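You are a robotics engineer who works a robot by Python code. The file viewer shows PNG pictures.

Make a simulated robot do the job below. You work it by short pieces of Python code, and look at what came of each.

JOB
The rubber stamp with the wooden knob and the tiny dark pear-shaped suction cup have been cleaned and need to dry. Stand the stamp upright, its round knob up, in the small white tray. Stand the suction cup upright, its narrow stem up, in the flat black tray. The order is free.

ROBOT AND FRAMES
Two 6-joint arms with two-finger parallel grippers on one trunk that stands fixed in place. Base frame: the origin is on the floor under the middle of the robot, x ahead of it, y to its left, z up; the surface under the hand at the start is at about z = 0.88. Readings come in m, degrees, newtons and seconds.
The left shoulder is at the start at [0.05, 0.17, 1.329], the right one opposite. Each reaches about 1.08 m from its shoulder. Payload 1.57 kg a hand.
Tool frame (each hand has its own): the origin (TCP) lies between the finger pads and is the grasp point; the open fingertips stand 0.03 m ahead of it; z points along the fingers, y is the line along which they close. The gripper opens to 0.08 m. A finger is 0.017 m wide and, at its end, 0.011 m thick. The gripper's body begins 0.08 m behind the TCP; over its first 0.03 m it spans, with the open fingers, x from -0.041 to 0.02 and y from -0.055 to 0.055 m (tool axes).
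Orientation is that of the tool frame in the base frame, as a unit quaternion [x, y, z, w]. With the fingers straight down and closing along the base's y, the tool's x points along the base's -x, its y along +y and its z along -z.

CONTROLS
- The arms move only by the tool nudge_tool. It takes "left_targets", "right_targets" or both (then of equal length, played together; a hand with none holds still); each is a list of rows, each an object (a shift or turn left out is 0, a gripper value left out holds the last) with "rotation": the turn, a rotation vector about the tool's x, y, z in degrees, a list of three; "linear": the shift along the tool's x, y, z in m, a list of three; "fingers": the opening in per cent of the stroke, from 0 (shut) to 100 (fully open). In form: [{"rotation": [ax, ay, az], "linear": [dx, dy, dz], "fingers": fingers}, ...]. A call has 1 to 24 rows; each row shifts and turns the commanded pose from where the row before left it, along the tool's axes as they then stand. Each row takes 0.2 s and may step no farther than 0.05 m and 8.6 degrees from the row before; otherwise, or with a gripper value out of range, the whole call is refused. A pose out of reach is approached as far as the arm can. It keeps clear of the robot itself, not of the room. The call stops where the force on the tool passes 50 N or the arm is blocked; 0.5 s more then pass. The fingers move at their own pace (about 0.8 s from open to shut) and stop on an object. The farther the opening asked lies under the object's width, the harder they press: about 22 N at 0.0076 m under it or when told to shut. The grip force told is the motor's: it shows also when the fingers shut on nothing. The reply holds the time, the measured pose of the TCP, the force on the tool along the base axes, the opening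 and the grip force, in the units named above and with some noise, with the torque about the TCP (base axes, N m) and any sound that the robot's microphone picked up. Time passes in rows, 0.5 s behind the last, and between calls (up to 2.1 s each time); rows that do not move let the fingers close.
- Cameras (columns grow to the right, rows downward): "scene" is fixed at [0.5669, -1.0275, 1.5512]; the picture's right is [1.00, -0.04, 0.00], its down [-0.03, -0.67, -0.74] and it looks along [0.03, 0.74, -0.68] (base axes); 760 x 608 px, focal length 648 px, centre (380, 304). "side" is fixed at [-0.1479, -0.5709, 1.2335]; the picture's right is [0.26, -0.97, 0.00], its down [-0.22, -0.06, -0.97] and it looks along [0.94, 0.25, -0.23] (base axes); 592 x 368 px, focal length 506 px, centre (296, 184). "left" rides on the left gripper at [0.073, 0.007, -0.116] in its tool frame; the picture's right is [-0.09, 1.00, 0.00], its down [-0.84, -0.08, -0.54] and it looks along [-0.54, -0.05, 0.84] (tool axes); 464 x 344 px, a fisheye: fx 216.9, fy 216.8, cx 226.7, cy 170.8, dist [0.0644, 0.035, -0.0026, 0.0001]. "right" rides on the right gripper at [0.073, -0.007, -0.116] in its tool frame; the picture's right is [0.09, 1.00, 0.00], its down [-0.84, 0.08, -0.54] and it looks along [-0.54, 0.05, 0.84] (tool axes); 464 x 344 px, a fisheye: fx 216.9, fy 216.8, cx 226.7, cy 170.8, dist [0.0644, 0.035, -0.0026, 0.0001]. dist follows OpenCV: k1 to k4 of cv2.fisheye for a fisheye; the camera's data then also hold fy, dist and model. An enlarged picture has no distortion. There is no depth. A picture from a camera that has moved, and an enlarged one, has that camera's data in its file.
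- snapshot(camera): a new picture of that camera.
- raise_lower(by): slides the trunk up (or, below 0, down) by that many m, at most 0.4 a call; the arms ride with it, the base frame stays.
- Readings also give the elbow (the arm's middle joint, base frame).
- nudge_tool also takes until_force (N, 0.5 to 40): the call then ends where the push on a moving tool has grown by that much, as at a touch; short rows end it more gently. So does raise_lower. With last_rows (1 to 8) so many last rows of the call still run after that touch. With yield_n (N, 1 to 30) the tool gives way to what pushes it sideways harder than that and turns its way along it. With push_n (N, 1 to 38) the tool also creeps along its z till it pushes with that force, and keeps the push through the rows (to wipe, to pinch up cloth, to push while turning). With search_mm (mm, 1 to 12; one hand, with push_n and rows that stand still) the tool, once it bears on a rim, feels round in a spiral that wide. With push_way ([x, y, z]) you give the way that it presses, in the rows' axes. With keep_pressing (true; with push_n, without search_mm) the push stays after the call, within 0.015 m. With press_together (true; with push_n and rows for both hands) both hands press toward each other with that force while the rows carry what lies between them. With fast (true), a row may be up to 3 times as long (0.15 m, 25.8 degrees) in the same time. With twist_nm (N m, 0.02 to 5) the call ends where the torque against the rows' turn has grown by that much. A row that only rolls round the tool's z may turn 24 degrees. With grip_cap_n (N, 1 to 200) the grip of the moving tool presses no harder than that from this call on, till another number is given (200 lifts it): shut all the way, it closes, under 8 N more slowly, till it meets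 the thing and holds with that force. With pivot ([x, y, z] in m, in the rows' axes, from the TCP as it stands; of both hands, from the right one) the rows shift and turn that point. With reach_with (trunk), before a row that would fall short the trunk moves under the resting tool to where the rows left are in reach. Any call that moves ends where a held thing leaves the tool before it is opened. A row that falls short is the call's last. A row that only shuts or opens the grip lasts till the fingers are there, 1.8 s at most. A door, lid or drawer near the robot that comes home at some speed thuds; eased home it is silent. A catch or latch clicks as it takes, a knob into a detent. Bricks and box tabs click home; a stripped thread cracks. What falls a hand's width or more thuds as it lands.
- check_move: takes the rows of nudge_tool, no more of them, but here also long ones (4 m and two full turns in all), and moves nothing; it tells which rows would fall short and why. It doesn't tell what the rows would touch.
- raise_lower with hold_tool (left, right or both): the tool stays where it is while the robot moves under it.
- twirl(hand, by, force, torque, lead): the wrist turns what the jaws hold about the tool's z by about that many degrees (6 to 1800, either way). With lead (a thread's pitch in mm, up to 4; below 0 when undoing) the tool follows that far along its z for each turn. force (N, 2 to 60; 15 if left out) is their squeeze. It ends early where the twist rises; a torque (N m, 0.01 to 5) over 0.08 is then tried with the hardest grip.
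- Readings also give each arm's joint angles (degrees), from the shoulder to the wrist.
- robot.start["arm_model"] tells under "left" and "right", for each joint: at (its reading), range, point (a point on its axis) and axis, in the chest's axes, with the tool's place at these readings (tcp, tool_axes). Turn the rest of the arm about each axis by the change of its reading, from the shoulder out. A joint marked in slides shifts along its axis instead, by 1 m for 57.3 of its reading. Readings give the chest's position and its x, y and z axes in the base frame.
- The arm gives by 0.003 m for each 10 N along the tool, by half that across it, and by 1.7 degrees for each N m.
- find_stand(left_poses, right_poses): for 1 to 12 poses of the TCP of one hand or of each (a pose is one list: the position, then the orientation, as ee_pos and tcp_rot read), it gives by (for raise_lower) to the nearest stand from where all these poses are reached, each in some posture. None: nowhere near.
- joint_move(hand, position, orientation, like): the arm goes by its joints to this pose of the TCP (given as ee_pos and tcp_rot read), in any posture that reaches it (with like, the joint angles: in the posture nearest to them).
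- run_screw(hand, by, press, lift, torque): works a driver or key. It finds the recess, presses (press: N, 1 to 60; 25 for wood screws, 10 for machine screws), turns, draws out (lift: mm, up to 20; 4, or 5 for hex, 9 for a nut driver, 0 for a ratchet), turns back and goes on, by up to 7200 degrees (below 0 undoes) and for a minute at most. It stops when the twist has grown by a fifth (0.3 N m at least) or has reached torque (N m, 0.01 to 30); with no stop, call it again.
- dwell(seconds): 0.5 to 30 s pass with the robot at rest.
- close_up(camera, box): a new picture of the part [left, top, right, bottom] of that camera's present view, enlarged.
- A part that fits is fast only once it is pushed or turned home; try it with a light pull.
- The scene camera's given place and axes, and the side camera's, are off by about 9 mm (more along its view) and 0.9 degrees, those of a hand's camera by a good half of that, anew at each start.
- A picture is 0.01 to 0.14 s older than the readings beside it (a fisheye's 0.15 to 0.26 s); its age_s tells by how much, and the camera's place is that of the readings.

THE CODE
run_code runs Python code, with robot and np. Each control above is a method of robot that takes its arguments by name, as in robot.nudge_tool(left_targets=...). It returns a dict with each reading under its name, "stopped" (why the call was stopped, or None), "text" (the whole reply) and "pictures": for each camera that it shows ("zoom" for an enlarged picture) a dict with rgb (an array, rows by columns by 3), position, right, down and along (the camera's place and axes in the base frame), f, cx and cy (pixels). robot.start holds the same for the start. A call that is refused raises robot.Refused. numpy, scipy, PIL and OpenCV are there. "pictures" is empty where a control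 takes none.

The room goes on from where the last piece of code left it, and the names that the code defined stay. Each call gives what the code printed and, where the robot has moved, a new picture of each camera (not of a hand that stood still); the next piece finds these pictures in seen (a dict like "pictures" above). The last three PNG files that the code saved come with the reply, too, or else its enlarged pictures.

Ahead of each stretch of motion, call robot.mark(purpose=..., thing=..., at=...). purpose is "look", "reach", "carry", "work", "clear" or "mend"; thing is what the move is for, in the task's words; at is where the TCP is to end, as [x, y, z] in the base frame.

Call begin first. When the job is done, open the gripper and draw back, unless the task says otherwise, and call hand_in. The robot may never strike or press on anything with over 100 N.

Request:
begin()

```text
The code runs in /workdir/runs/start0.
t: 0.0
left_ee_pos: [0.7943, 0.1687, 1.1071]
left_tcp_rot: [0.0, 1.0, 0.0, -0.001]
left_contact_force: [-0.1, -0.1, 0.1]
left_ft_torque: [0.0, 0.02, 0.01]
left_gripper_width: 0.0799
left_finger_force: 0.1
left_joint angles: [0.0, 0.0, 8.6, 11.0, 0.0, -90.0, 0.0]
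left_elbow: [0.6934, 0.1698, 1.3296]
right_ee_pos: [0.3544, -0.5035, 1.1074]
right_tcp_rot: [0.0, 1.0, 0.0, -0.001]
right_contact_force: [-1.0, 1.0, 0.7]
right_ft_torque: [0.0, 0.01, 0.02]
right_gripper_width: 0.08
right_finger_force: 0.0
right_joint angles: [47.7, 0.0, 1.4, 1.4, 0.0, -90.0, -47.7]
right_elbow: [0.286, -0.427, 1.329]
trunk travel left (down, up): [-0.834, 0.136]
chest position: [0.0014, -0.0008, 1.3283]
chest axes: [[1.0, 0.0002, -0.0012], [-0.0002, 1.0, 0.0005], [0.0012, -0.0005, 1.0]]
at 0 s; pictures: scene, right, left, side
```

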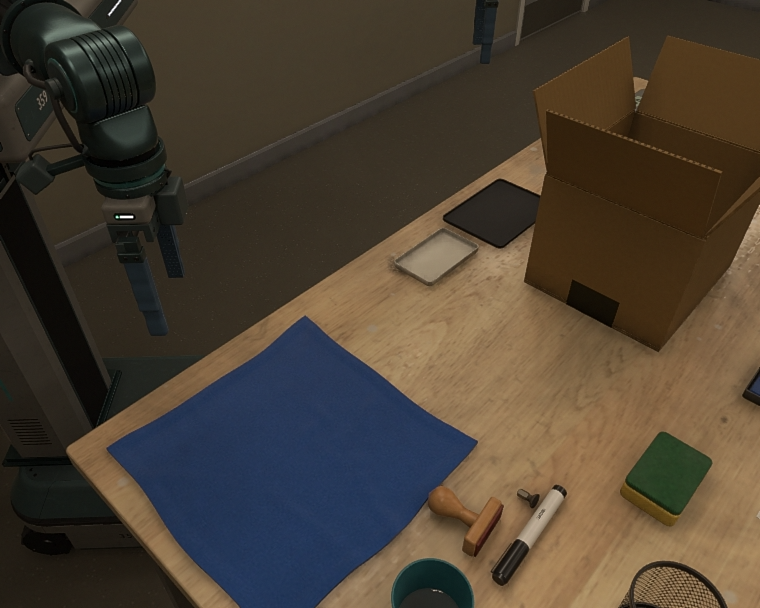

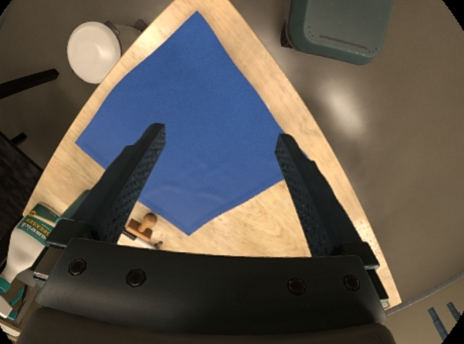

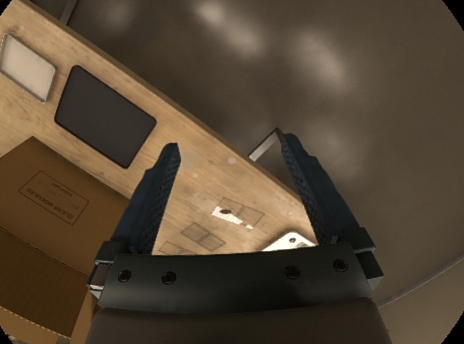

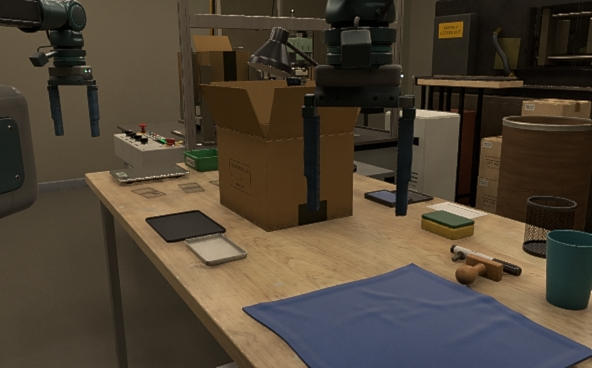

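```python
import json
from PIL import Image
print(robot.start.keys())
print(robot.start['arm_model'])
for k,p in robot.start['pictures'].items():
    print(k,{a:b for a,b in p.items() if a!='rgb'})
Z={}
Z['a']=robot.close_up(camera='scene',box=[415,465,575,593])['pictures']['zoom']
Z['b']=robot.close_up(camera='side',box=[436,230,536,294])['pictures']['zoom']
Z['c']=robot.close_up(camera='scene',box=[500,475,560,523])['pictures']['zoom']
for k,p in Z.items():
    print(k,p['rgb'].shape,{a:b for a,b in p.items() if a!='rgb'})
```

```text
dict_keys(['stopped', 'text', 't', 'left_ee_pos', 'left_tcp_rot', 'left_contact_force', 'left_ft_torque', 'left_gripper_width', 'left_finger_force', 'left_joint angles', 'left_elbow', 'right_ee_pos', 'right_tcp_rot', 'right_contact_force', 'right_ft_torque', 'right_gripper_width', 'right_finger_force', 'right_joint angles', 'right_elbow', 'trunk travel left (down, up)', 'chest position', 'chest axes', 'pictures', 'arm_model'])
{'left': {'at': [0.0, 0.0, 8.6, 11.03, 0.0, -90.0, 0.0], 'range': [[-107.0, 107.0], [0.0, 0.0], [0.0, 14.0], [0.0, 14.0], [-164.0, 164.0], [-115.0, 115.0], [-172.0, 172.0]], 'point': [[0.0486, 0.1706, -0.1093], [0.0485, 0.1707, 0.0007], [0.4785, 0.1707, 0.0012], [0.691, 0.1707, 0.0014], [0.691, 0.1707, 0.0014], [0.791, 0.1707, 0.0016], [0.7911, 0.1706, -0.0634]], 'axis': [[-0.0012, 0.0005, 1.0], [0.0, 0.0, 0.0], [1.0, 0.0, 0.0012], [1.0, 0.0, 0.0012], [-1.0, 0.0, -0.0012], [0.0, -1.0, 0.0004], [-0.0011, 0.0004, 1.0]], 'slides': [False, False, True, True, False, False, False], 'tcp': [0.7913, 0.1706, -0.2184], 'tool_axes': [[-1.0, 0.0, -0.0011], [0.0, 1.0, -0.0004], [0.0011, -0.0004, -1.0]]}, 'right': {'at': [47.69, 0.01, 1.42, 1.42, -0.01, -90.0, -47.7], 'range': [[-107.0, 107.0], [0.0, 0.0], [0.0, 14.0], [0.0, 14.0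], [-164.0, 164.0], [-115.0, 115.0], [-172.0, 172.0]], 'point': [[0.0486, -0.1694, -0.1091], [0.0485, -0.1693, 0.0009], [0.2536, -0.3947, 0.0012], [0.2838, -0.4279, 0.0013], [0.2838, -0.4279, 0.0013], [0.3511, -0.5018, 0.0014], [0.3512, -0.5018, -0.0636]], 'axis': [[0.0012, -0.0005, -1.0], [0.0, 0.0, 0.0], [0.6732, -0.7395, 0.0011], [0.6732, -0.7395, 0.0011], [0.6732, -0.7395, 0.0011], [-0.7395, -0.6732, -0.0004], [0.0011, -0.0005, -1.0]], 'slides': [False, False, True, True, False, False, False], 'tcp': [0.3513, -0.5019, -0.2186], 'tool_axes': [[-1.0, -0.0002, -0.0011], [-0.0002, 1.0, -0.0005], [0.0011, -0.0005, -1.0]]}}
scene {'position': array([ 0.5669, -1.0275,  1.5512]), 'right': array([ 0.9991, -0.0429,  0.    ]), 'down': array([-0.029 , -0.6748, -0.7374]), 'along': array([ 0.0316,  0.7367, -0.6754]), 'f': 647.9, 'cx': 380.0, 'cy': 304.0, 'age_s': 0.042}
right {'position': array([ 0.2816, -0.5092,  1.224 ]), 'right': array([-9.140e-02,  9.958e-01, -1.000e-04]), 'down': array([0.8371, 0.077 , 0.5415]), 'along': array([ 0.5392,  0.0494, -0.8407]), 'f': 216.9, 'cx': 226.7, 'cy': 170.8, 'fy': 216.8, 'dist': array([ 0.0644,  0.035 , -0.0026,  0.0001]), 'model': 'fisheye', 'age_s': 0.18}
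left {'position': array([0.7216, 0.1771, 1.2237]), 'right': array([9.100e-02, 9.959e-01, 3.000e-04]), 'down': array([ 0.8374, -0.0767,  0.5411]), 'along': array([ 0.539, -0.049, -0.841]), 'f': 216.9, 'cx': 226.7, 'cy': 170.8, 'fy': 216.8, 'dist': array([ 0.0644,  0.035 , -0.0026,  0.0001]), 'model': 'fisheye', 'age_s': 0.202}
side {'position': array([-0.1479, -0.5709,  1.2335]), 'right': array([ 0.2554, -0.9668,  0.    ]), 'down': array([-0.2219, -0.0586, -0.9733]), 'along': array([ 0.941 ,  0.2485, -0.2295]), 'f': 505.5, 'cx': 296.0, 'cy': 184.0, 'age_s': 0.042}
a (608, 760, 3) {'position': array([ 0.5669, -1.0275,  1.5512]), 'right': array([ 0.9991, -0.0429,  0.    ]), 'down': array([-0.029 , -0.6748, -0.7374]), 'along': array([ 0.0316,  0.7367, -0.6754]), 'f': 3077.6, 'cx': -166.2, 'cy': -764.8, 'age_s': 0.042}
b (368, 592, 3) {'position': array([-0.1479, -0.5709,  1.2335]), 'right': array([ 0.2554, -0.9668,  0.    ]), 'down': array([-0.2219, -0.0586, -0.9733]), 'along': array([ 0.941 ,  0.2485, -0.2295]), 'f': 2906.8, 'cx': -796.5, 'cy': -264.5, 'age_s': 0.042}
c (608, 760, 3) {'position': array([ 0.5669, -1.0275,  1.5512]), 'right': array([ 0.9991, -0.0429,  0.    ]), 'down': array([-0.029 , -0.6748, -0.7374]), 'along': array([ 0.0316,  0.7367, -0.6754]), 'f': 8207.1, 'cx': -1520.0, 'cy': -2166.0, 'age_s': 0.042}
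at 0 s; pictures: 002_zoom.png, 003_zoom.png, 004_zoom.png
```

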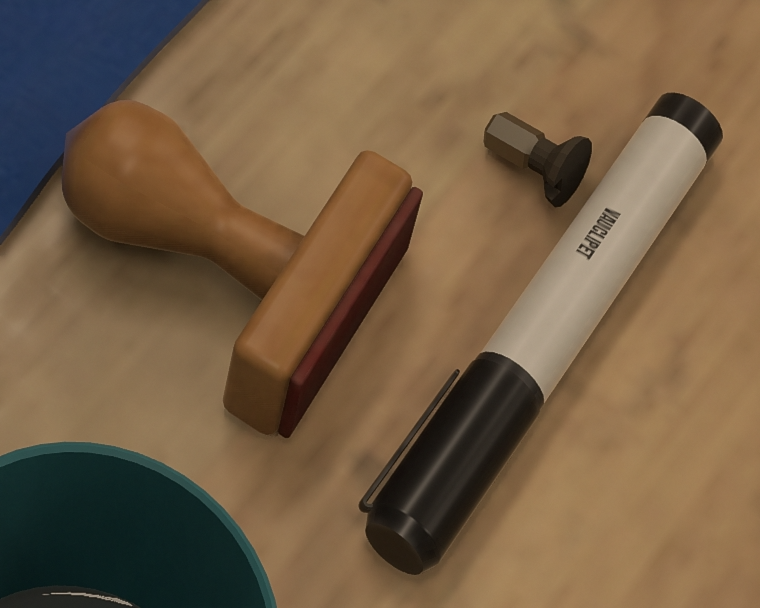

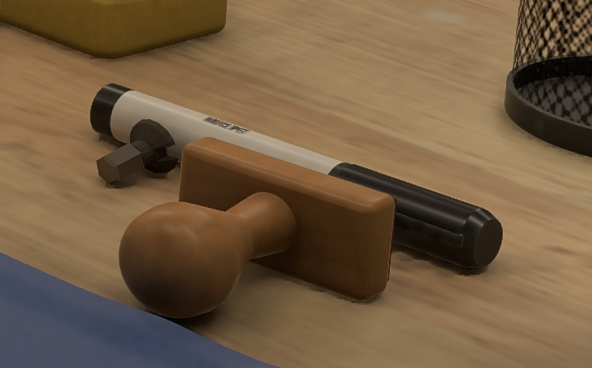

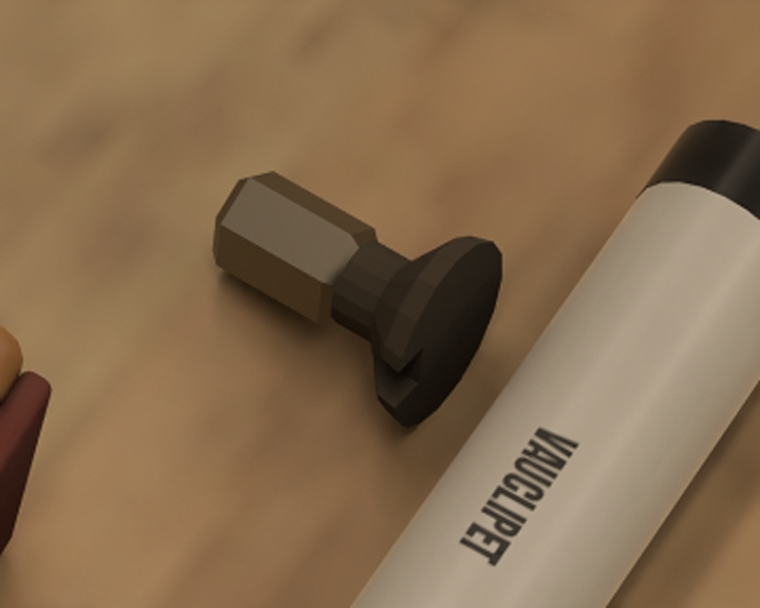

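```python
Z['d']=robot.close_up(camera='scene',box=[385,165,555,301])['pictures']['zoom']
Z['e']=robot.close_up(camera='side',box=[135,195,265,276])['pictures']['zoom']
Z['f']=robot.close_up(camera='side',box=[444,242,480,265])['pictures']['zoom']
```

```text
at 0 s; pictures: 005_zoom.png, 006_zoom.png, 007_zoom.png
```

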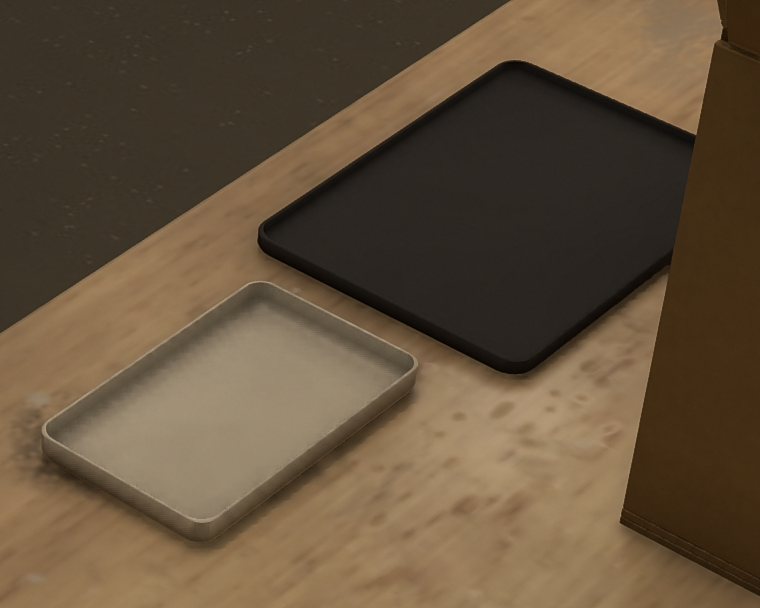

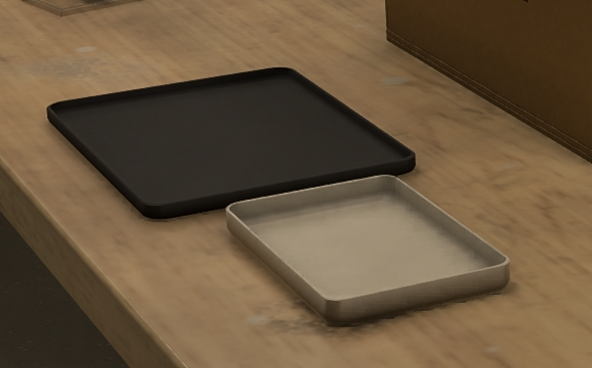

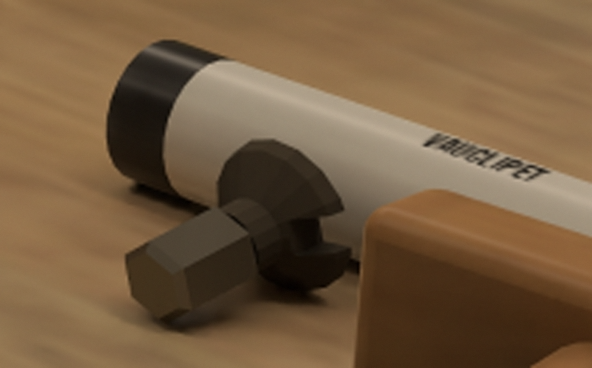

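```python
Z['g']=robot.close_up(camera='right',box=[110,195,190,255])['pictures']['zoom']
Z['h']=robot.close_up(camera='left',box=[0,20,180,180])['pictures']['zoom']
Z['i']=robot.close_up(camera='side',box=[20,60,260,210])['pictures']['zoom']
for k in 'gh':
    p=Z[k];print(k,p['rgb'].shape,{a:b for a,b in p.items() if a!='rgb'})
```

```text
g (464, 464, 3) {'position': array([ 0.2816, -0.5092,  1.224 ]), 'right': array([-9.140e-02,  9.958e-01, -1.000e-04]), 'down': array([0.8371, 0.077 , 0.5415]), 'along': array([ 0.5392,  0.0494, -0.8407]), 'f': 1064.2, 'cx': 646.0, 'cy': -61.3, 'age_s': 0.18}
h (464, 464, 3) {'position': array([0.7216, 0.1771, 1.2237]), 'right': array([9.100e-02, 9.959e-01, 3.000e-04]), 'down': array([ 0.8374, -0.0767,  0.5411]), 'along': array([ 0.539, -0.049, -0.841]), 'f': 315.9, 'cx': 532.7, 'cy': 400.1, 'age_s': 0.202}
at 0 s; pictures: 008_zoom.png, 009_zoom.png, 010_zoom.png
```

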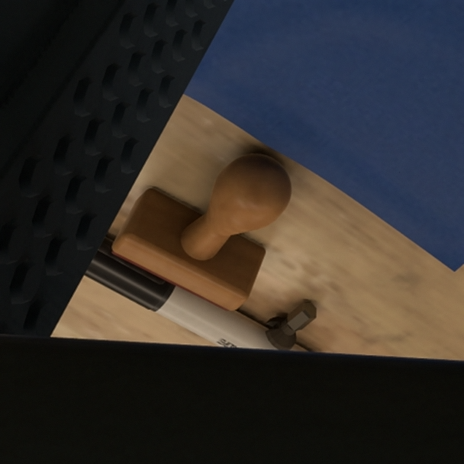

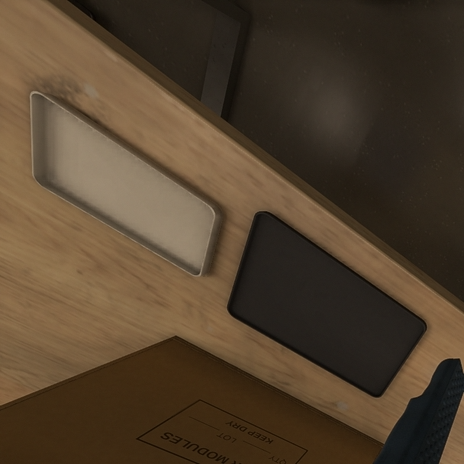

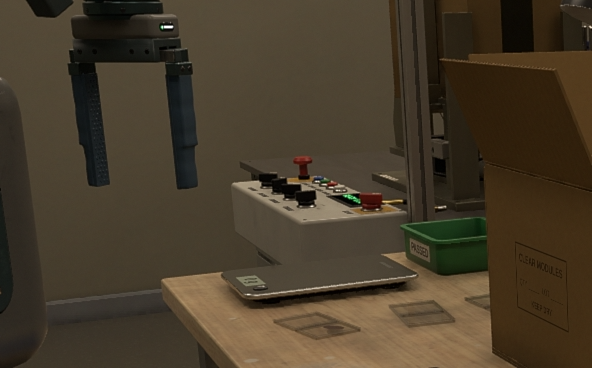

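```python
from scipy.spatial.transform import Rotation as R
import cv2
np.set_printoptions(precision=4,suppress=True,linewidth=150)
def ray(p,u,v):
    if p.get('model')=='fisheye':
        K=np.array([[p['f'],0,p['cx']],[0,p['fy'],p['cy']],[0,0,1]])
        x,y=cv2.fisheye.undistortPoints(np.array([[[u,v]]],float),K,np.array(p['dist'],float))[0,0]
    else:
        x=(u-p['cx'])/p['f'];y=(v-p['cy'])/p['f']
    d=np.array(p['along'])+x*np.array(p['right'])+y*np.array(p['down'])
    return np.array(p['position'],float),d/np.linalg.norm(d)
def onz(p,u,v,z):
    o,d=ray(p,u,v);return o+d*(z-o[2])/d[2]
def tri(*obs):
    A=np.zeros((3,3));b=np.zeros(3);rs=[]
    for p,u,v in obs:
        o,d=ray(p,u,v);M=np.eye(3)-np.outer(d,d);A+=M;b+=M@o;rs.append((M,o))
    x=np.linalg.solve(A,b)
    return x,np.array([np.linalg.norm(M@(x-o)) for M,o in rs])
def proj(p,X):
    d=np.array(X)-p['position'];c=np.array([d@p['right'],d@p['down'],d@p['along']])
    if p.get('model')=='fisheye':
        K=np.array([[p['f'],0,p['cx']],[0,p['fy'],p['cy']],[0,0,1]])
        return cv2.fisheye.distortPoints(np.array([[c[:2]/c[2]]]),K,np.array(p['dist'],float))[0,0]
    return np.array([p['cx']+p['f']*c[0]/c[2],p['cy']+p['f']*c[1]/c[2]])
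S=robot.start['pictures']
print('knob',tri((Z['a'],127,172),(Z['b'],182,260),(Z['g'],254,188)))
print('knob2',tri((Z['a'],127,172),(Z['b'],182,260)))
print('stem end',tri((Z['c'],232,225),(Z['f'],157,285),(Z['g'],309,306)))
print('stem end2',tri((Z['c'],232,225),(Z['f'],157,285)))
print('disc',tri((Z['c'],447,332),(Z['f'],285,212)))
print('text',tri((Z['a'],598,234),(Z['b'],227,125),))
print('wt corner near',tri((Z['d'],43,432),(Z['e'],333,302),(Z['h'],33,93)))
print('wt corner',tri((Z['d'],203,523),(Z['e'],509,262),(Z['h'],36,181)))
print('wt corner',tri((Z['d'],417,361),(Z['e'],390,176),(Z['h'],201,275)))
print('wt corner',tri((Z['d'],259,282),(Z['e'],228,207),(Z['h'],216,209)))
print('bt corner',tri((Z['d'],259,232),(Z['e'],150,207),(Z['h'],259,212)))
print('bt corner',tri((Z['d'],515,362),(Z['e'],414,155),(Z['h'],229,313)))
print('bt corner',tri((Z['d'],515,60),(Z['e'],48,106),(Z['h'],427,323)))
print('bt corner',tri((Z['e'],285,68),(Z['h'],379,396)))
print('box bottom',tri((Z['d'],621,522),(S['side'],268,231),(Z['h'],176,336)))
print('cloth',tri((S['scene'],305,317),(S['side'],243,308)),tri((S['scene'],477,441),(S['side'],413,264),(S['right'],189,235)))
for n,(u,v) in dict(tablecorner=(68,450),edge1=(300,294),edge2=(540,140),box1=(525,282),box2=(659,351),cup=(432,600),sponge=(665,490),pencup=(680,600)).items():
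    print(n,onz(S['scene'],u,v,0.88))
print('table far',onz(S['side'],85,174,.88))
```

```text
knob (array([ 0.6475, -0.6453,  0.899 ]), array([0.0049, 0.0083, 0.0112]))
knob2 (array([ 0.6529, -0.6444,  0.9029]), array([0.003, 0.003]))
stem end (array([ 0.7391, -0.6311,  0.8878]), array([0.004 , 0.0093, 0.011 ]))
stem end2 (array([ 0.7437, -0.6295,  0.8917]), array([0.0042, 0.0042]))
disc (array([ 0.7595, -0.6436,  0.8959]), array([0.004, 0.004]))
text (array([ 0.7596, -0.6647,  0.9047]), array([0.004, 0.004]))
wt corner near (array([ 0.6236, -0.2041,  0.8912]), array([0.003 , 0.0037, 0.0053]))
wt corner (array([ 0.6761, -0.2571,  0.8914]), array([0.0036, 0.0056, 0.0073]))
wt corner (array([ 0.7644, -0.1671,  0.8905]), array([0.0045, 0.0063, 0.0091]))
wt corner (array([ 0.7113, -0.114 ,  0.8906]), array([0.0045, 0.005 , 0.0079]))
bt corner (array([ 0.7157, -0.076 ,  0.8874]), array([0.0046, 0.0027, 0.0057]))
bt corner (array([ 0.8031, -0.1642,  0.8875]), array([0.0042, 0.006 , 0.0076]))
bt corner (array([0.8372, 0.0475, 0.8866]), array([0.0078, 0.0041, 0.01  ]))
bt corner (array([ 0.9183, -0.0397,  0.8893]), array([0.0069, 0.0069]))
box bottom (array([ 0.8258, -0.2503,  0.8813]), array([0.0047, 0.0079, 0.0096]))
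cloth (array([ 0.4855, -0.3248,  0.8873]), array([0.0016, 0.0016])) (array([ 0.7019, -0.56  ,  0.888 ]), array([0.0045, 0.0077, 0.011 ]))
tablecorner [ 0.2032 -0.5447  0.88  ]
edge1 [ 0.4746 -0.267   0.88  ]
edge2 [0.9592 0.2042 0.88  ]
box1 [ 0.8313 -0.2535  0.88  ]
box2 [ 0.9902 -0.4112  0.88  ]
cup [ 0.6322 -0.7457  0.88  ]
sponge [ 0.917  -0.6309  0.88  ]
pencup [ 0.8858 -0.7566  0.88  ]
table far [1.2624 0.5274 0.88  ]
at 0 s; pictures: none, as the robot has not moved
```

```python
for d in (0.03,0.1,0.2):
    r=robot.check_move(right_targets=[{'linear':[0,0,d]}]);print(r['text'])
r=robot.check_move(right_targets=[{'linear':[-0.2,-0.1,0.0],'rotation':[0,-45,0]}]);print(r['text']);print(r.keys())
def toolR(az,pitch,camtop):
    az=np.radians(az);p=np.radians(pitch)
    h=np.array([np.cos(az),np.sin(az),0]);up=np.array([0,0,1.])
    z=np.cos(p)*h-np.sin(p)*up
    x=(np.sin(p)*h+np.cos(p)*up)*(1 if camtop else -1)
    return R.from_matrix(np.c_[x,np.cross(z,x),z])
def pose(p,Rr): return [float(a) for a in list(p)+list(Rr.as_quat())]
print(robot.find_stand(right_poses=[pose([0.64,-0.635,0.91],toolR(-36,50,False))])['text'])
print(robot.find_stand(right_poses=[pose([0.80,-0.07,0.91],toolR(45,31,True))])['text'])
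Z['j']=robot.close_up(camera='scene',box=[0,100,300,340])['pictures']['zoom']
Z['k']=robot.close_up(camera='scene',box=[100,240,225,340])['pictures']['zoom']
Z['l']=robot.close_up(camera='side',box=[270,110,450,222])['pictures']['zoom']
```

```text
right hand would fall short: row 1 (row 1: the arm can't take that pose from this posture; short by 0.03 m and 0.0 degrees; no clear posture reaches the last pose from here; with reach_with the robot looks for a place from which the rows are in reach)
right hand would fall short: row 1 (row 1: the arm can't take that pose from this posture; short by 0.099 m and 0.0 degrees; the last pose is in reach with the trunk moved by -0.1 m; with reach_with the robot looks for a place from which the rows are in reach)
right hand would fall short: row 1 (row 1: the arm can't take that pose from this posture; short by 0.199 m and 0.0 degrees; the last pose is in reach with the trunk moved by -0.2 m; with reach_with the robot looks for a place from which the rows are in reach)
right hand would fall short: row 1 (row 1: the arm can't take that pose from this posture; short by 0.186 m and 38.0 degrees; no clear posture reaches the last pose from here; with reach_with the robot looks for a place from which the rows are in reach)
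dict_keys(['stopped', 'text', 'right hand would fall short', 'pictures'])
by: None
by: None
at 0 s; pictures: scene, side, 017_zoom.png, 018_zoom.png, 019_zoom.png
```

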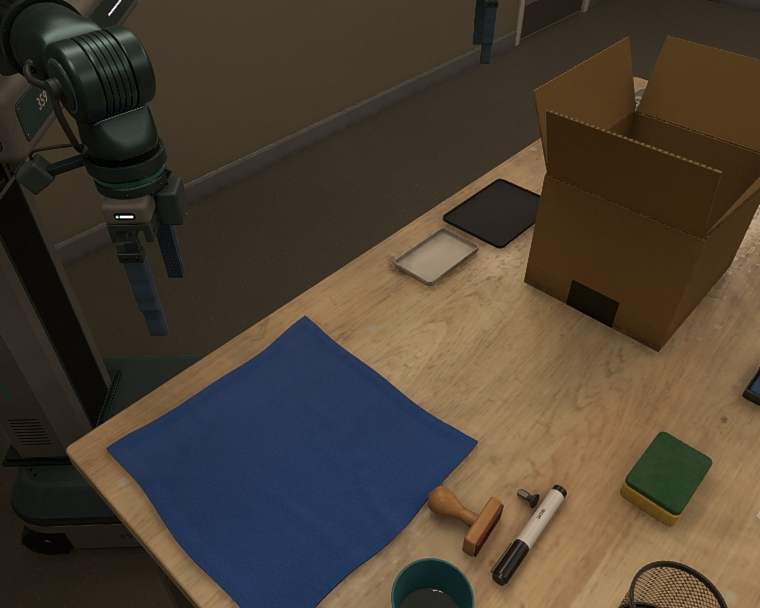

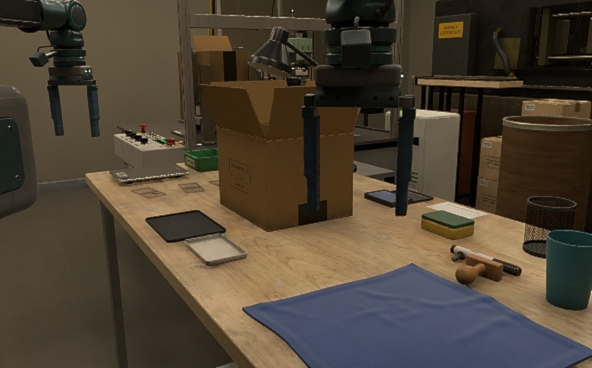

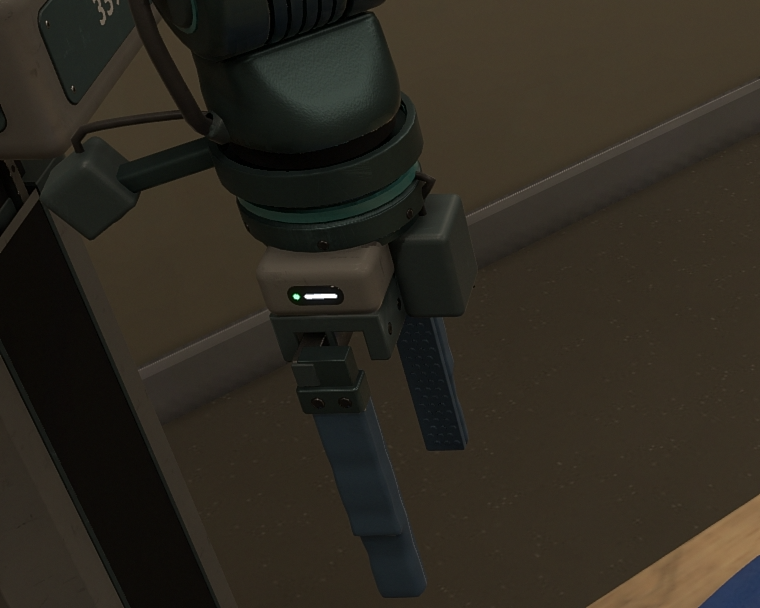

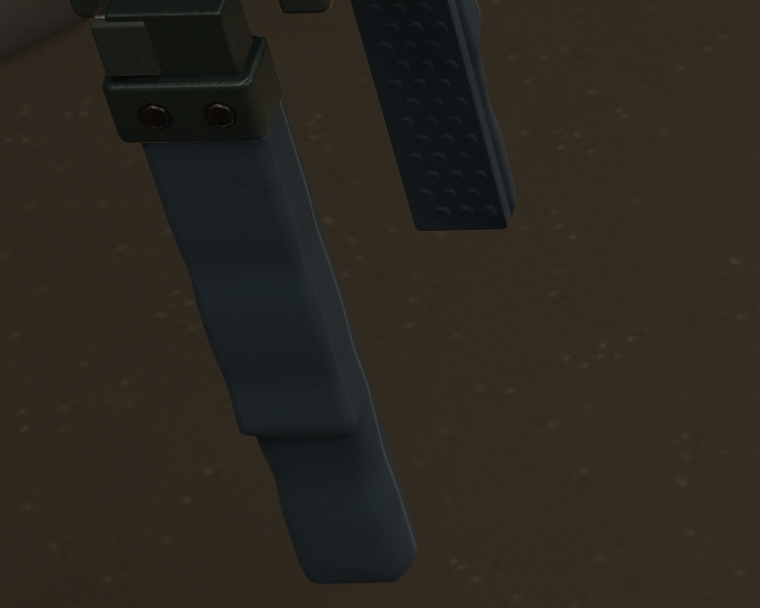

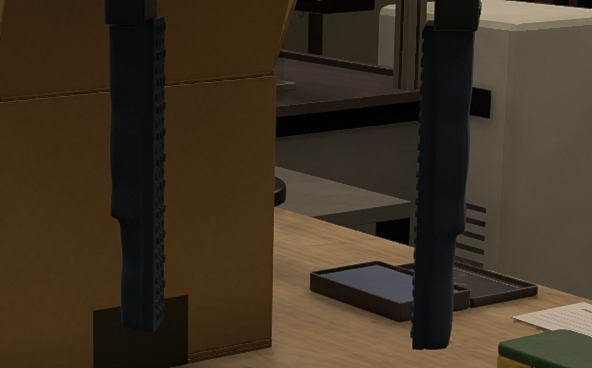

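```python
AM=robot.start['arm_model']
def fk(q,hand='right',chest=None,axes=None):
    m=AM[hand];T=np.eye(4);pts=[]
    for i in range(7):
        a=np.array(m['axis'][i]);p=np.array(m['point'][i]);d=q[i]-m['at'][i];M=np.eye(4)
        pts.append((T@np.r_[p,1])[:3])
        if np.linalg.norm(a)>0:
            a=a/np.linalg.norm(a)
            if m['slides'][i]: M[:3,3]=a*d/57.2958
            else:
                Rr=R.from_rotvec(a*np.radians(d)).as_matrix();M[:3,:3]=Rr;M[:3,3]=p-Rr@p
        T=T@M
    c=np.array(robot.start['chest position'] if chest is None else chest);A=np.array(robot.start['chest axes'] if axes is None else axes).T
    tcp=c+A@(T@np.r_[m['tcp'],1])[:3]
    return tcp,R.from_matrix(A@T[:3,:3]@np.array(m['tool_axes']).T),[c+A@p for p in pts]
print(fk(robot.start['right_joint angles']))
for dz in np.arange(-0.30,-0.19,0.01):
    out=[]
    for (xy,az,pit,ct) in (([0.64,-0.635],-36,50,False),([0.80,-0.07],45,31,True),([0.69,-0.19],45,40,True),([0.64,-0.635],-36,90,False)):
        z=1.3274+dz-0.22*np.sin(np.radians(pit))
        out.append((round(z,3),robot.find_stand(right_poses=[pose(xy+[z],toolR(az,pit,ct))])['text']))
    print(round(dz,3),out)
```

```text
(array([ 0.352, -0.502,  1.109]), Rotation.from_matrix(array([[-1.    , -0.0002,  0.    ],
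                            [-0.0002,  1.    ,  0.0001],
                            [-0.    ,  0.0001, -1.    ]])), [array([ 0.0499, -0.1701,  1.2191]), array([ 0.0499, -0.1701,  1.3291]), array([ 0.255 , -0.3955,  1.329 ]), array([ 0.285 , -0.4284,  1.329 ]), array([ 0.2848, -0.4282,  1.329 ]), array([ 0.3521, -0.5021,  1.329 ]), array([ 0.3521, -0.502 ,  1.264 ])])
-0.3 [(np.float64(0.859), 'by: None'), (np.float64(0.914), 'by: -0.3'), (np.float64(0.886), 'by: -0.3'), (np.float64(0.807), 'by: None')]
-0.29 [(np.float64(0.869), 'by: None'), (np.float64(0.924), 'by: None'), (np.float64(0.896), 'by: None'), (np.float64(0.817), 'by: None')]
-0.28 [(np.float64(0.879), 'by: None'), (np.float64(0.934), 'by: None'), (np.float64(0.906), 'by: None'), (np.float64(0.827), 'by: None')]
-0.27 [(np.float64(0.889), 'by: None'), (np.float64(0.944), 'by: None'), (np.float64(0.916), 'by: None'), (np.float64(0.837), 'by: None')]
-0.26 [(np.float64(0.899), 'by: None'), (np.float64(0.954), 'by: None'), (np.float64(0.926), 'by: None'), (np.float64(0.847), 'by: None')]
-0.25 [(np.float64(0.909), 'by: None'), (np.float64(0.964), 'by: None'), (np.float64(0.936), 'by: None'), (np.float64(0.857), 'by: None')]
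-0.24 [(np.float64(0.919), 'by: None'), (np.float64(0.974), 'by: None'), (np.float64(0.946), 'by: None'), (np.float64(0.867), 'by: None')]
-0.23 [(np.float64(0.929), 'by: None'), (np.float64(0.984), 'by: None'), (np.float64(0.956), 'by: None'), (np.float64(0.877), 'by: None')]
-0.22 [(np.float64(0.939), 'by: None'), (np.float64(0.994), 'by: None'), (np.float64(0.966), 'by: None'), (np.float64(0.887), 'by: None')]
-0.21 [(np.float64(0.949), 'by: None'), (np.float64(1.004), 'by: None'), (np.float64(0.976), 'by: None'), (np.float64(0.897), 'by: None')]
-0.2 [(np.float64(0.959), 'by: None'), (np.float64(1.014), 'by: -0.2'), (np.float64(0.986), 'by: -0.2'), (np.float64(0.907), 'by: None')]
at 0 s; pictures: scene, side
```

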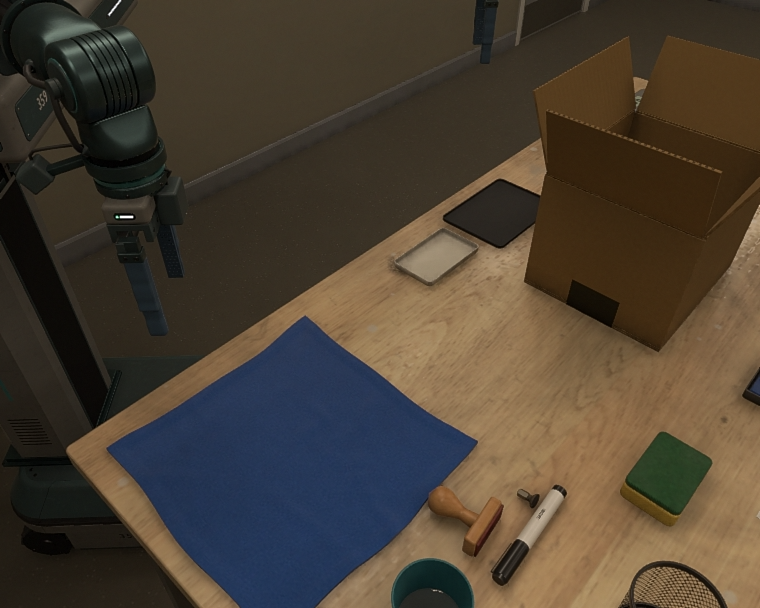

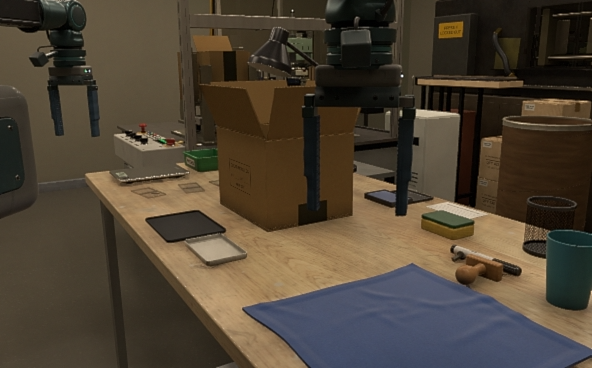

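```python
from scipy.optimize import least_squares
SH={'right':np.array([0.0499,-0.1701]),'left':np.array([0.05,0.1698])}
def ikq(Wxy,Rr,hand='right',q0=None):
    m=AM[hand];q0=np.array(m['at'] if q0 is None else q0,float)
    def full(x): return [x[0],m['at'][1],x[1],x[1],x[2],x[3],x[4]]
    def f(x):
        t,r,p=fk(full(x),hand)
        return np.r_[(p[5][:2]-Wxy)*10,(r*Rr.inv()).as_rotvec()]
    s=least_squares(f,[q0[0],(q0[2]+q0[3])/2,q0[4],q0[5],q0[6]])
    return np.array(full(s.x))
def rowto(p0,R0,p1,R1,fingers=None):
    d={'linear':[float(a) for a in R0.inv().apply(np.array(p1)-np.array(p0))],'rotation':[float(a) for a in (R0.inv()*R1).as_rotvec(degrees=True)]}
    if fingers is not None: d['fingers']=float(fingers)
    return d
p0=np.array(robot.start['right_ee_pos']);R0=R.from_quat(robot.start['right_tcp_rot'])
for xy,az,pit in (([0.64,-0.635],-36,90),([0.64,-0.635],0,90),([0.64,-0.635],-36,70),([0.64,-0.635],-36,50),([0.73,-0.62],-38,45),([0.5,-0.55],0,90),([0.6,-0.5],0,90)):
    R1=toolR(az,pit,False);zz=R1.apply([0,0,1]);p1=np.r_[xy,p0[2]+0.22+0.22*zz[2]]
    print(xy,az,pit,ikq((p1-0.22*zz)[:2],R1),robot.check_move(right_targets=[rowto(p0,R0,p1,R1)])['text'],robot.find_stand(right_poses=[pose(p1,R1)])['text'],robot.find_stand(right_poses=[pose(p1-[0,0,.1],R1)])['text'],robot.find_stand(right_poses=[pose(p1-[0,0,.2],R1)])['text'],robot.find_stand(right_poses=[pose(p1-[0,0,.3],R1)])['text'])
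```

```text
[0.64, -0.635] -36 90 [ 38.2437   0.01    10.0613  10.0613  -0.0058 -89.9961  -2.2308] every row is in reach by: None by: None by: None by: None
[0.64, -0.635] 0 90 [ 38.2437   0.01    10.0613  10.0613  -0.0058 -89.9961 -38.2308] every row is in reach by: None by: None by: None by: None
[0.64, -0.635] -36 70 [ 38.4918   0.01     7.9075   7.9075   0.8953 -70.0156  -2.6361] right hand would fall short: row 1 (row 1: the arm can't take that pose from this posture; short by 0.269 m and 35.0 degrees; another posture of the arm reaches the last pose; with reach_with the robot looks for a place from which the rows are in reach) by: None by: None by: None by: None
[0.64, -0.635] -36 50 [ 38.7605   0.01     6.0139   6.0139   2.2951 -50.0513  -3.5809] right hand would fall short: row 1 (row 1: the arm can't take that pose from this posture; short by 0.308 m and 52.0 degrees; another posture of the arm reaches the last pose; with reach_with the robot looks for a place from which the rows are in reach) by: None by: None by: None by: None
[0.73, -0.62] -38 45 [ 32.434    0.01     7.4614   7.4614  -5.5622 -45.2671   7.8706] right hand would fall short: row 1 (row 1: the arm can't take that pose from this posture; short by 0.386 m and 56.0 degrees; another posture of the arm reaches the last pose; with reach_with the robot looks for a place from which the rows are in reach) by: None by: None by: None by: None
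[0.5, -0.55] 0 90 [ 40.1763   0.01     5.4135   5.4135  -0.0058 -89.9961 -40.1634] every row is in reach by: None by: None by: None by: None
[0.6, -0.5] 0 90 [ 30.9623   0.01     6.916    6.916   -0.0058 -89.9961 -30.9494] every row is in reach by: None by: None by: None by: None
at 0 s; pictures: scene, side
```

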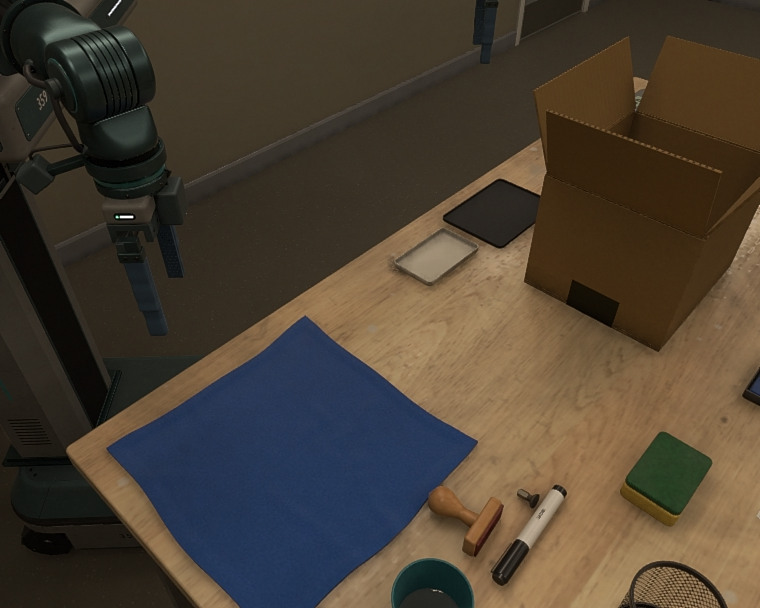

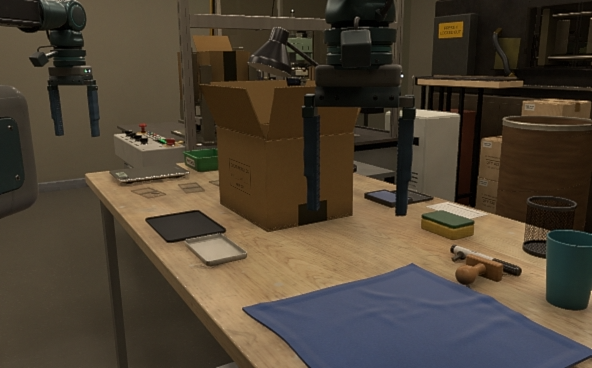

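```python
def zoom(key,cam,box,gamma=1.0,save=True):
    p=robot.close_up(camera=cam,box=[int(round(b)) for b in box])['pictures']['zoom'];Z[key]=p;p['cam']=cam
    if save: Image.fromarray((255*(p['rgb']/255.)**gamma).astype(np.uint8)).save(f'z_{key}.png')
    return p
for k,c in zip('abcdefghijkl',['scene','side','scene','scene','side','side','right','left','side','scene','scene','side']): Z[k]['cam']=c
for k in S: S[k]['cam']=k
zoom('m','right',[130,90,320,230],0.6)
zoom('n','scene',[450,10,525,70],0.6)
zoom('o','left',[140,90,330,230],0.6)
for u,v in ((72,25),(150,90),(200,125),(255,165),(290,195)):
    print(onz(S['left'],u,v,0.88))
```

```text
[ 0.6469 -0.0612  0.88  ]
[0.7765 0.0482 0.88  ]
[0.8465 0.1207 0.88  ]
[0.9339 0.2107 0.88  ]
[1.0138 0.2833 0.88  ]
at 0 s; pictures: z_m.png, z_n.png, z_o.png
```

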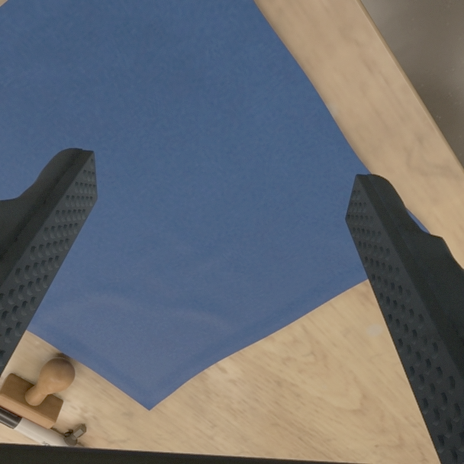

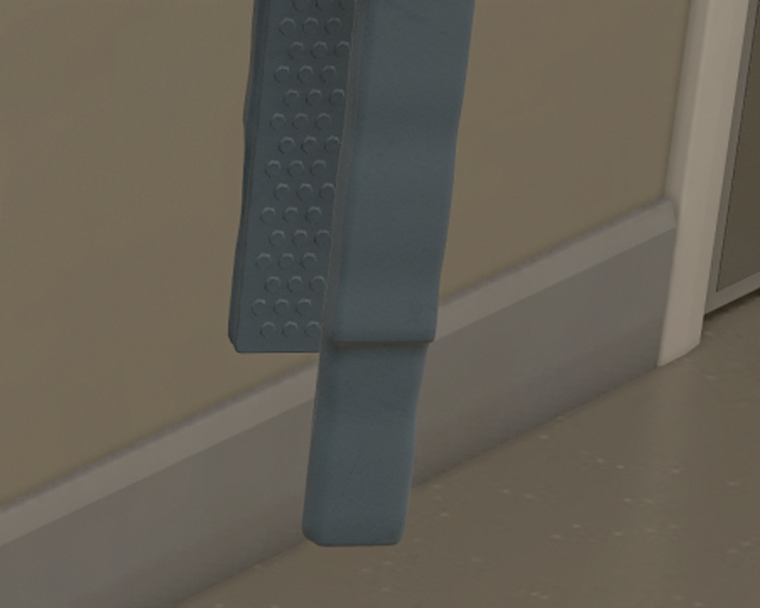

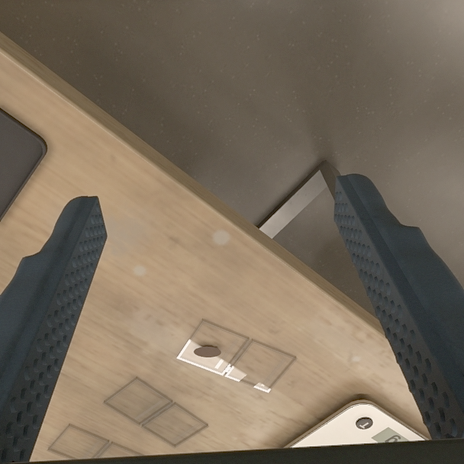

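```python
st=robot.start
POSE0={h:(np.array(st[h+'_ee_pos']),R.from_quat(st[h+'_tcp_rot'])) for h in ('left','right')}
def tp(h,v): return POSE0[h][0]+POSE0[h][1].apply(v)
CAMS=['scene','side','right','left']
def corr(p,x=None):
    x=CAL if x is None else x
    d=x[6*CAMS.index(p['cam']):][:6]
    M=np.c_[p['right'],p['down'],p['along']]
    q={k:v for k,v in p.items()}
    q['position']=np.array(p['position'])+M@d[:3]
    M2=M@R.from_rotvec(d[3:]).as_matrix()
    q['right'],q['down'],q['along']=M2.T
    return q
w=0.0085
KNOWN=[(Z['m'],93,151,tp('right',[w,-.04,.03]),.0005),(Z['m'],97,198,tp('right',[-w,-.04,.03]),.0005),(Z['m'],357,175,tp('right',[w,.04,.03]),.0005),(Z['m'],346,217,tp('right',[-w,.04,.03]),.0005),
(Z['o'],97,196,tp('left',[w,-.04,.03]),.0005),(Z['o'],107,236,tp('left',[-w,-.04,.03]),.0005),(Z['o'],337,176,tp('left',[w,.04,.03]),.0005),(Z['o'],333,219,tp('left',[-w,.04,.03]),.0005),
(Z['k'],416,230,tp('right',[w,.04,.03]),.0008),(Z['k'],508,228,tp('right',[-w,.04,.03]),.0008),(Z['k'],355,582,tp('right',[0,-.0505,.03]),.001),
(Z['l'],153,331,tp('right',[w,.04,.03]),.0008),(Z['l'],164,318,tp('right',[-w,.04,.03]),.001),(Z['l'],413,349,tp('right',[w,-.04,.03]),.0008),
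(Z['n'],236,352,tp('left',[w,.04,.03]),.002),(Z['n'],355,546,tp('left',[0,-.0505,.03]),.002),
(Z['i'],96,187,tp('left',[w,.04,.03]),.002),(Z['i'],109,184,tp('left',[-w,.04,.03]),.002),(Z['i'],177,189,tp('left',[w,-.04,.03]),.002)]
FEAT={'knob':([(Z['a'],131,171),(Z['b'],180,260),(Z['g'],254,189)],.001),
'stemend':([(Z['c'],240,222),(Z['f'],158,283),(Z['g'],309,306)],.0007),
'disc':([(Z['c'],437,328),(Z['f'],283,214),(Z['g'],281,333)],.001),
'text':([(Z['a'],598,234),(Z['b'],227,125)],.0007),
'w1':([(Z['d'],43,432),(Z['e'],333,302),(Z['h'],33,93)],.0015),
'w2':([(Z['d'],203,523),(Z['e'],509,262),(Z['h'],36,181)],.0015),
'w3':([(Z['d'],417,361),(Z['e'],390,176),(Z['h'],201,275)],.0015),
'w4':([(Z['d'],259,282),(Z['e'],228,207),(Z['h'],216,209)],.0015),
'b1':([(Z['d'],259,232),(Z['e'],150,207),(Z['h'],259,212)],.002),
'b2':([(Z['d'],515,362),(Z['e'],414,155),(Z['h'],229,313)],.002),
'b3':([(Z['e'],285,68),(Z['h'],379,396)],.002),
'b4':([(Z['d'],515,60),(Z['e'],48,106),(Z['h'],427,323)],.002),
'boxb':([(Z['d'],621,522),(S['side'],268,231),(Z['h'],176,336)],.0015),
'cloth1':([(S['scene'],305,317),(S['side'],243,308)],.002),
'cloth2':([(S['scene'],477,441),(S['side'],413,264),(Z['m'],150,410)],.001),
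}
def miss(p,u,v,X):
    o,d=ray(p,u,v);e=X-o;return e-d*(e@d)
def BA():
    global CAL
    def f(x):
        r=[]
        for i,c in enumerate(CAMS):
            k=1 if i<2 else .55
            r+=list(x[6*i:6*i+3]/(k*np.array([.005,.005,.008])))+list(x[6*i+3:6*i+6]/(k*np.radians(.55)))
        for p,u,v,X,s in KNOWN: r+=list(miss(corr(p,x),u,v,X)/s)
        for n,(ob,s) in FEAT.items():
            ob=[(corr(p,x),u,v) for p,u,v in ob];X,_=tri(*ob)
            for o in ob: r+=list(miss(*o,X)/s)
        return np.array(r)
    s=least_squares(f,np.zeros(24),x_scale=.005);CAL=s.x;print('cost',s.cost);print(CAL.reshape(4,6))
    print('known',np.array([np.linalg.norm(miss(corr(p),u,v,X)) for p,u,v,X,s in KNOWN]))
    for n,(ob,s) in FEAT.items(): print(n,*T(*ob))
def T(*ob): return tri(*[(corr(p),u,v) for p,u,v in ob])
BA()
```

```text
cost 28.3888733701953
[[-0.003   0.0033  0.0037 -0.     -0.0062 -0.0038]
 [-0.0004  0.0021 -0.0011 -0.0098  0.0023  0.0158]
 [ 0.0022  0.0042  0.0111 -0.0046  0.003  -0.0017]
 [-0.0035 -0.0008 -0.0032 -0.0055 -0.005  -0.0022]]
known [0.0008 0.0006 0.0009 0.0012 0.0006 0.0006 0.0006 0.0003 0.0004 0.0003 0.0004 0.0006 0.0005 0.001  0.0007 0.0009 0.0013 0.0011 0.0018]
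knob [ 0.6469 -0.6421  0.8908] [0.0002 0.0004 0.0006]
stemend [ 0.7376 -0.6279  0.8798] [0.0002 0.0006 0.0006]
disc [ 0.7525 -0.6416  0.8841] [0.0002 0.0004 0.0005]
text [ 0.7536 -0.6628  0.8921] [0.0001 0.0001]
w1 [ 0.616  -0.2097  0.8896] [0.0002 0.0012 0.0013]
w2 [ 0.6688 -0.2622  0.8896] [0.0002 0.0004 0.0003]
w3 [ 0.7571 -0.1722  0.8883] [0.0005 0.0011 0.0012]
w4 [ 0.7038 -0.1196  0.8885] [0.0001 0.0009 0.0009]
b1 [ 0.7083 -0.0816  0.8853] [0.0001 0.0012 0.0013]
b2 [ 0.7958 -0.1691  0.8854] [0.0009 0.0001 0.0009]
b3 [ 0.9178 -0.0456  0.8835] [0.0009 0.0009]
b4 [0.8301 0.0426 0.8842] [0.0017 0.0008 0.0024]
boxb [ 0.8186 -0.2547  0.8791] [0.0004 0.0006 0.0004]
cloth1 [ 0.4766 -0.3257  0.8827] [0.0011 0.0011]
cloth2 [ 0.6996 -0.5571  0.8822] [0.0005 0.0014 0.0011]
at 0 s; pictures: none, as the robot has not moved
```

```python
g=.0408
KNOWN=[(Z['m'],93,151,tp('right',[w,-g,.03]),.0006),(Z['m'],97,198,tp('right',[-w,-g,.03]),.0006),(Z['m'],357,175,tp('right',[w,g,.03]),.0006),(Z['m'],346,217,tp('right',[-w,g,.03]),.0006),
(Z['o'],97,196,tp('left',[w,-g,.03]),.0006),(Z['o'],107,236,tp('left',[-w,-g,.03]),.0006),(Z['o'],337,176,tp('left',[w,g,.03]),.0006),(Z['o'],333,219,tp('left',[-w,g,.03]),.0006),
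(Z['k'],416,230,tp('right',[w,g,.03]),.0008),(Z['k'],508,228,tp('right',[-w,g,.03]),.0008),(Z['k'],355,582,tp('right',[0,-.0505,.03]),.001),
(Z['l'],153,331,tp('right',[w,g,.03]),.0008),(Z['l'],164,318,tp('right',[-w,g,.03]),.001),(Z['l'],413,349,tp('right',[w,-g,.03]),.0008),
(Z['n'],236,352,tp('left',[w,g,.03]),.002),(Z['n'],355,546,tp('left',[0,-.0505,.03]),.002),
(Z['i'],96,187,tp('left',[w,g,.03]),.002),(Z['i'],109,184,tp('left',[-w,g,.03]),.002),(Z['i'],177,189,tp('left',[w,-g,.03]),.002)]
ONT={'knob':.0161,'disc':.0088,'boxb':.0005,'stemend':.0045}
SAME=[['w1','w2','w3','w4'],['b1','b2','b3','b4']]
TZP=(.88,.005)
def BA():
    global CAL,TZ,PT
    def f(x):
        r=[(x[24]+.88-TZP[0])/TZP[1]];P={}
        for i,c in enumerate(CAMS):
            k=1 if i<2 else .55
            r+=list(x[6*i:6*i+3]/(k*np.array([.005,.005,.008])))+list(x[6*i+3:6*i+6]/(k*np.radians(.55)))
        for p,u,v,X,s in KNOWN: r+=list(miss(corr(p,x),u,v,X)/s)
        for n,(ob,s) in FEAT.items():
            ob=[(corr(p,x),u,v) for p,u,v in ob];X,_=tri(*ob);P[n]=X
            for o in ob: r+=list(miss(*o,X)/s)
            if n in ONT: r.append((X[2]-ONT[n]-.88-x[24])/.0007)
        for gq in SAME:
            zz=np.array([P[n][2] for n in gq]);r+=list((zz-zz.mean())/.001)
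        return np.array(r)
    s=least_squares(f,np.zeros(25),x_scale=.005);CAL=s.x[:24];TZ=.88+s.x[24];print('cost',s.cost,'table',TZ);print(CAL.reshape(4,6))
    print('known',np.array([np.linalg.norm(miss(corr(p),u,v,X)) for p,u,v,X,s in KNOWN]))
    PT={}
    for n,(ob,s) in FEAT.items(): PT[n],e=T(*ob);print(n,PT[n],e)
BA()
print('stamp block top, +y end, knob side',T((Z['a'],366,152),(Z['b'],184,146),(Z['g'],243,297)))
print('stamp block top, -y end, knob side',T((Z['a'],236,346),(Z['b'],377,211),(Z['g'],118,240)))
print('flaps',T((S['scene'],534,92),(S['side'],200,84)),T((S['scene'],547,112),(S['side'],268,88)),T((S['scene'],546,175),(S['side'],268,137)),T((S['scene'],629,37),(S['side'],200,84)))
zoom('p','side',[180,70,400,240],0.6);zoom('q','scene',[500,20,760,228],0.6);zoom('r','right',[146,232,172,256],0.6)
```

```text
cost 26.53043317336316 table 0.8785412345288407
[[-0.005   0.0039  0.0062  0.0011 -0.0046 -0.0024]
 [-0.0017  0.0036 -0.0039 -0.0069  0.0037  0.0113]
 [ 0.0027  0.0048  0.0081 -0.0037 -0.     -0.0016]
 [-0.0042 -0.0007 -0.0057 -0.007  -0.0015 -0.0012]]
known [0.0007 0.0005 0.0008 0.0011 0.0005 0.0004 0.0005 0.0004 0.0002 0.0002 0.0001 0.0004 0.     0.0002 0.0006 0.0008 0.002  0.0017 0.0008]
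knob [ 0.6452 -0.643   0.8937] [0.0004 0.0003 0.0005]
stemend [ 0.7353 -0.6289  0.8831] [0.0002 0.0006 0.0005]
disc [ 0.75   -0.6426  0.8874] [0.0003 0.0004 0.0005]
text [ 0.751  -0.6639  0.8955] [0.0001 0.0001]
w1 [ 0.6157 -0.2099  0.8899] [0.0002 0.001  0.0011]
w2 [ 0.6684 -0.2624  0.89  ] [0.0001 0.0001 0.    ]
w3 [ 0.7568 -0.1725  0.8888] [0.0004 0.0014 0.0014]
w4 [ 0.7035 -0.1198  0.8889] [0.0002 0.001  0.0011]
b1 [ 0.708  -0.0818  0.8856] [0.0001 0.0012 0.0012]
b2 [ 0.7955 -0.1694  0.886 ] [0.0013 0.0005 0.001 ]
b3 [ 0.918  -0.0456  0.8843] [0.0011 0.0011]
b4 [0.8301 0.0426 0.8844] [0.0016 0.001  0.0024]
boxb [ 0.8182 -0.255   0.8798] [0.0008 0.0013 0.0008]
cloth1 [ 0.4764 -0.3258  0.883 ] [0.0006 0.0006]
cloth2 [ 0.6979 -0.5582  0.8849] [0.0005 0.0014 0.0012]
stamp block top, +y end, knob side (array([ 0.6983, -0.648 ,  0.9078]), array([0.0002, 0.0012, 0.001 ]))
stamp block top, -y end, knob side (array([ 0.6619, -0.6959,  0.9088]), array([0.0008, 0.002 , 0.0019]))
flaps (array([ 0.8106, -0.1344,  1.1653]), array([0.0259, 0.0259])) (array([ 0.7989, -0.2708,  1.1774]), array([0.0039, 0.0039])) (array([ 0.8165, -0.2623,  1.0801]), array([0.0027, 0.0027])) (array([ 0.9759, -0.0436,  1.1803]), array([0., 0.]))
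at 0 s; pictures: z_p.png, z_q.png, z_r.png
```

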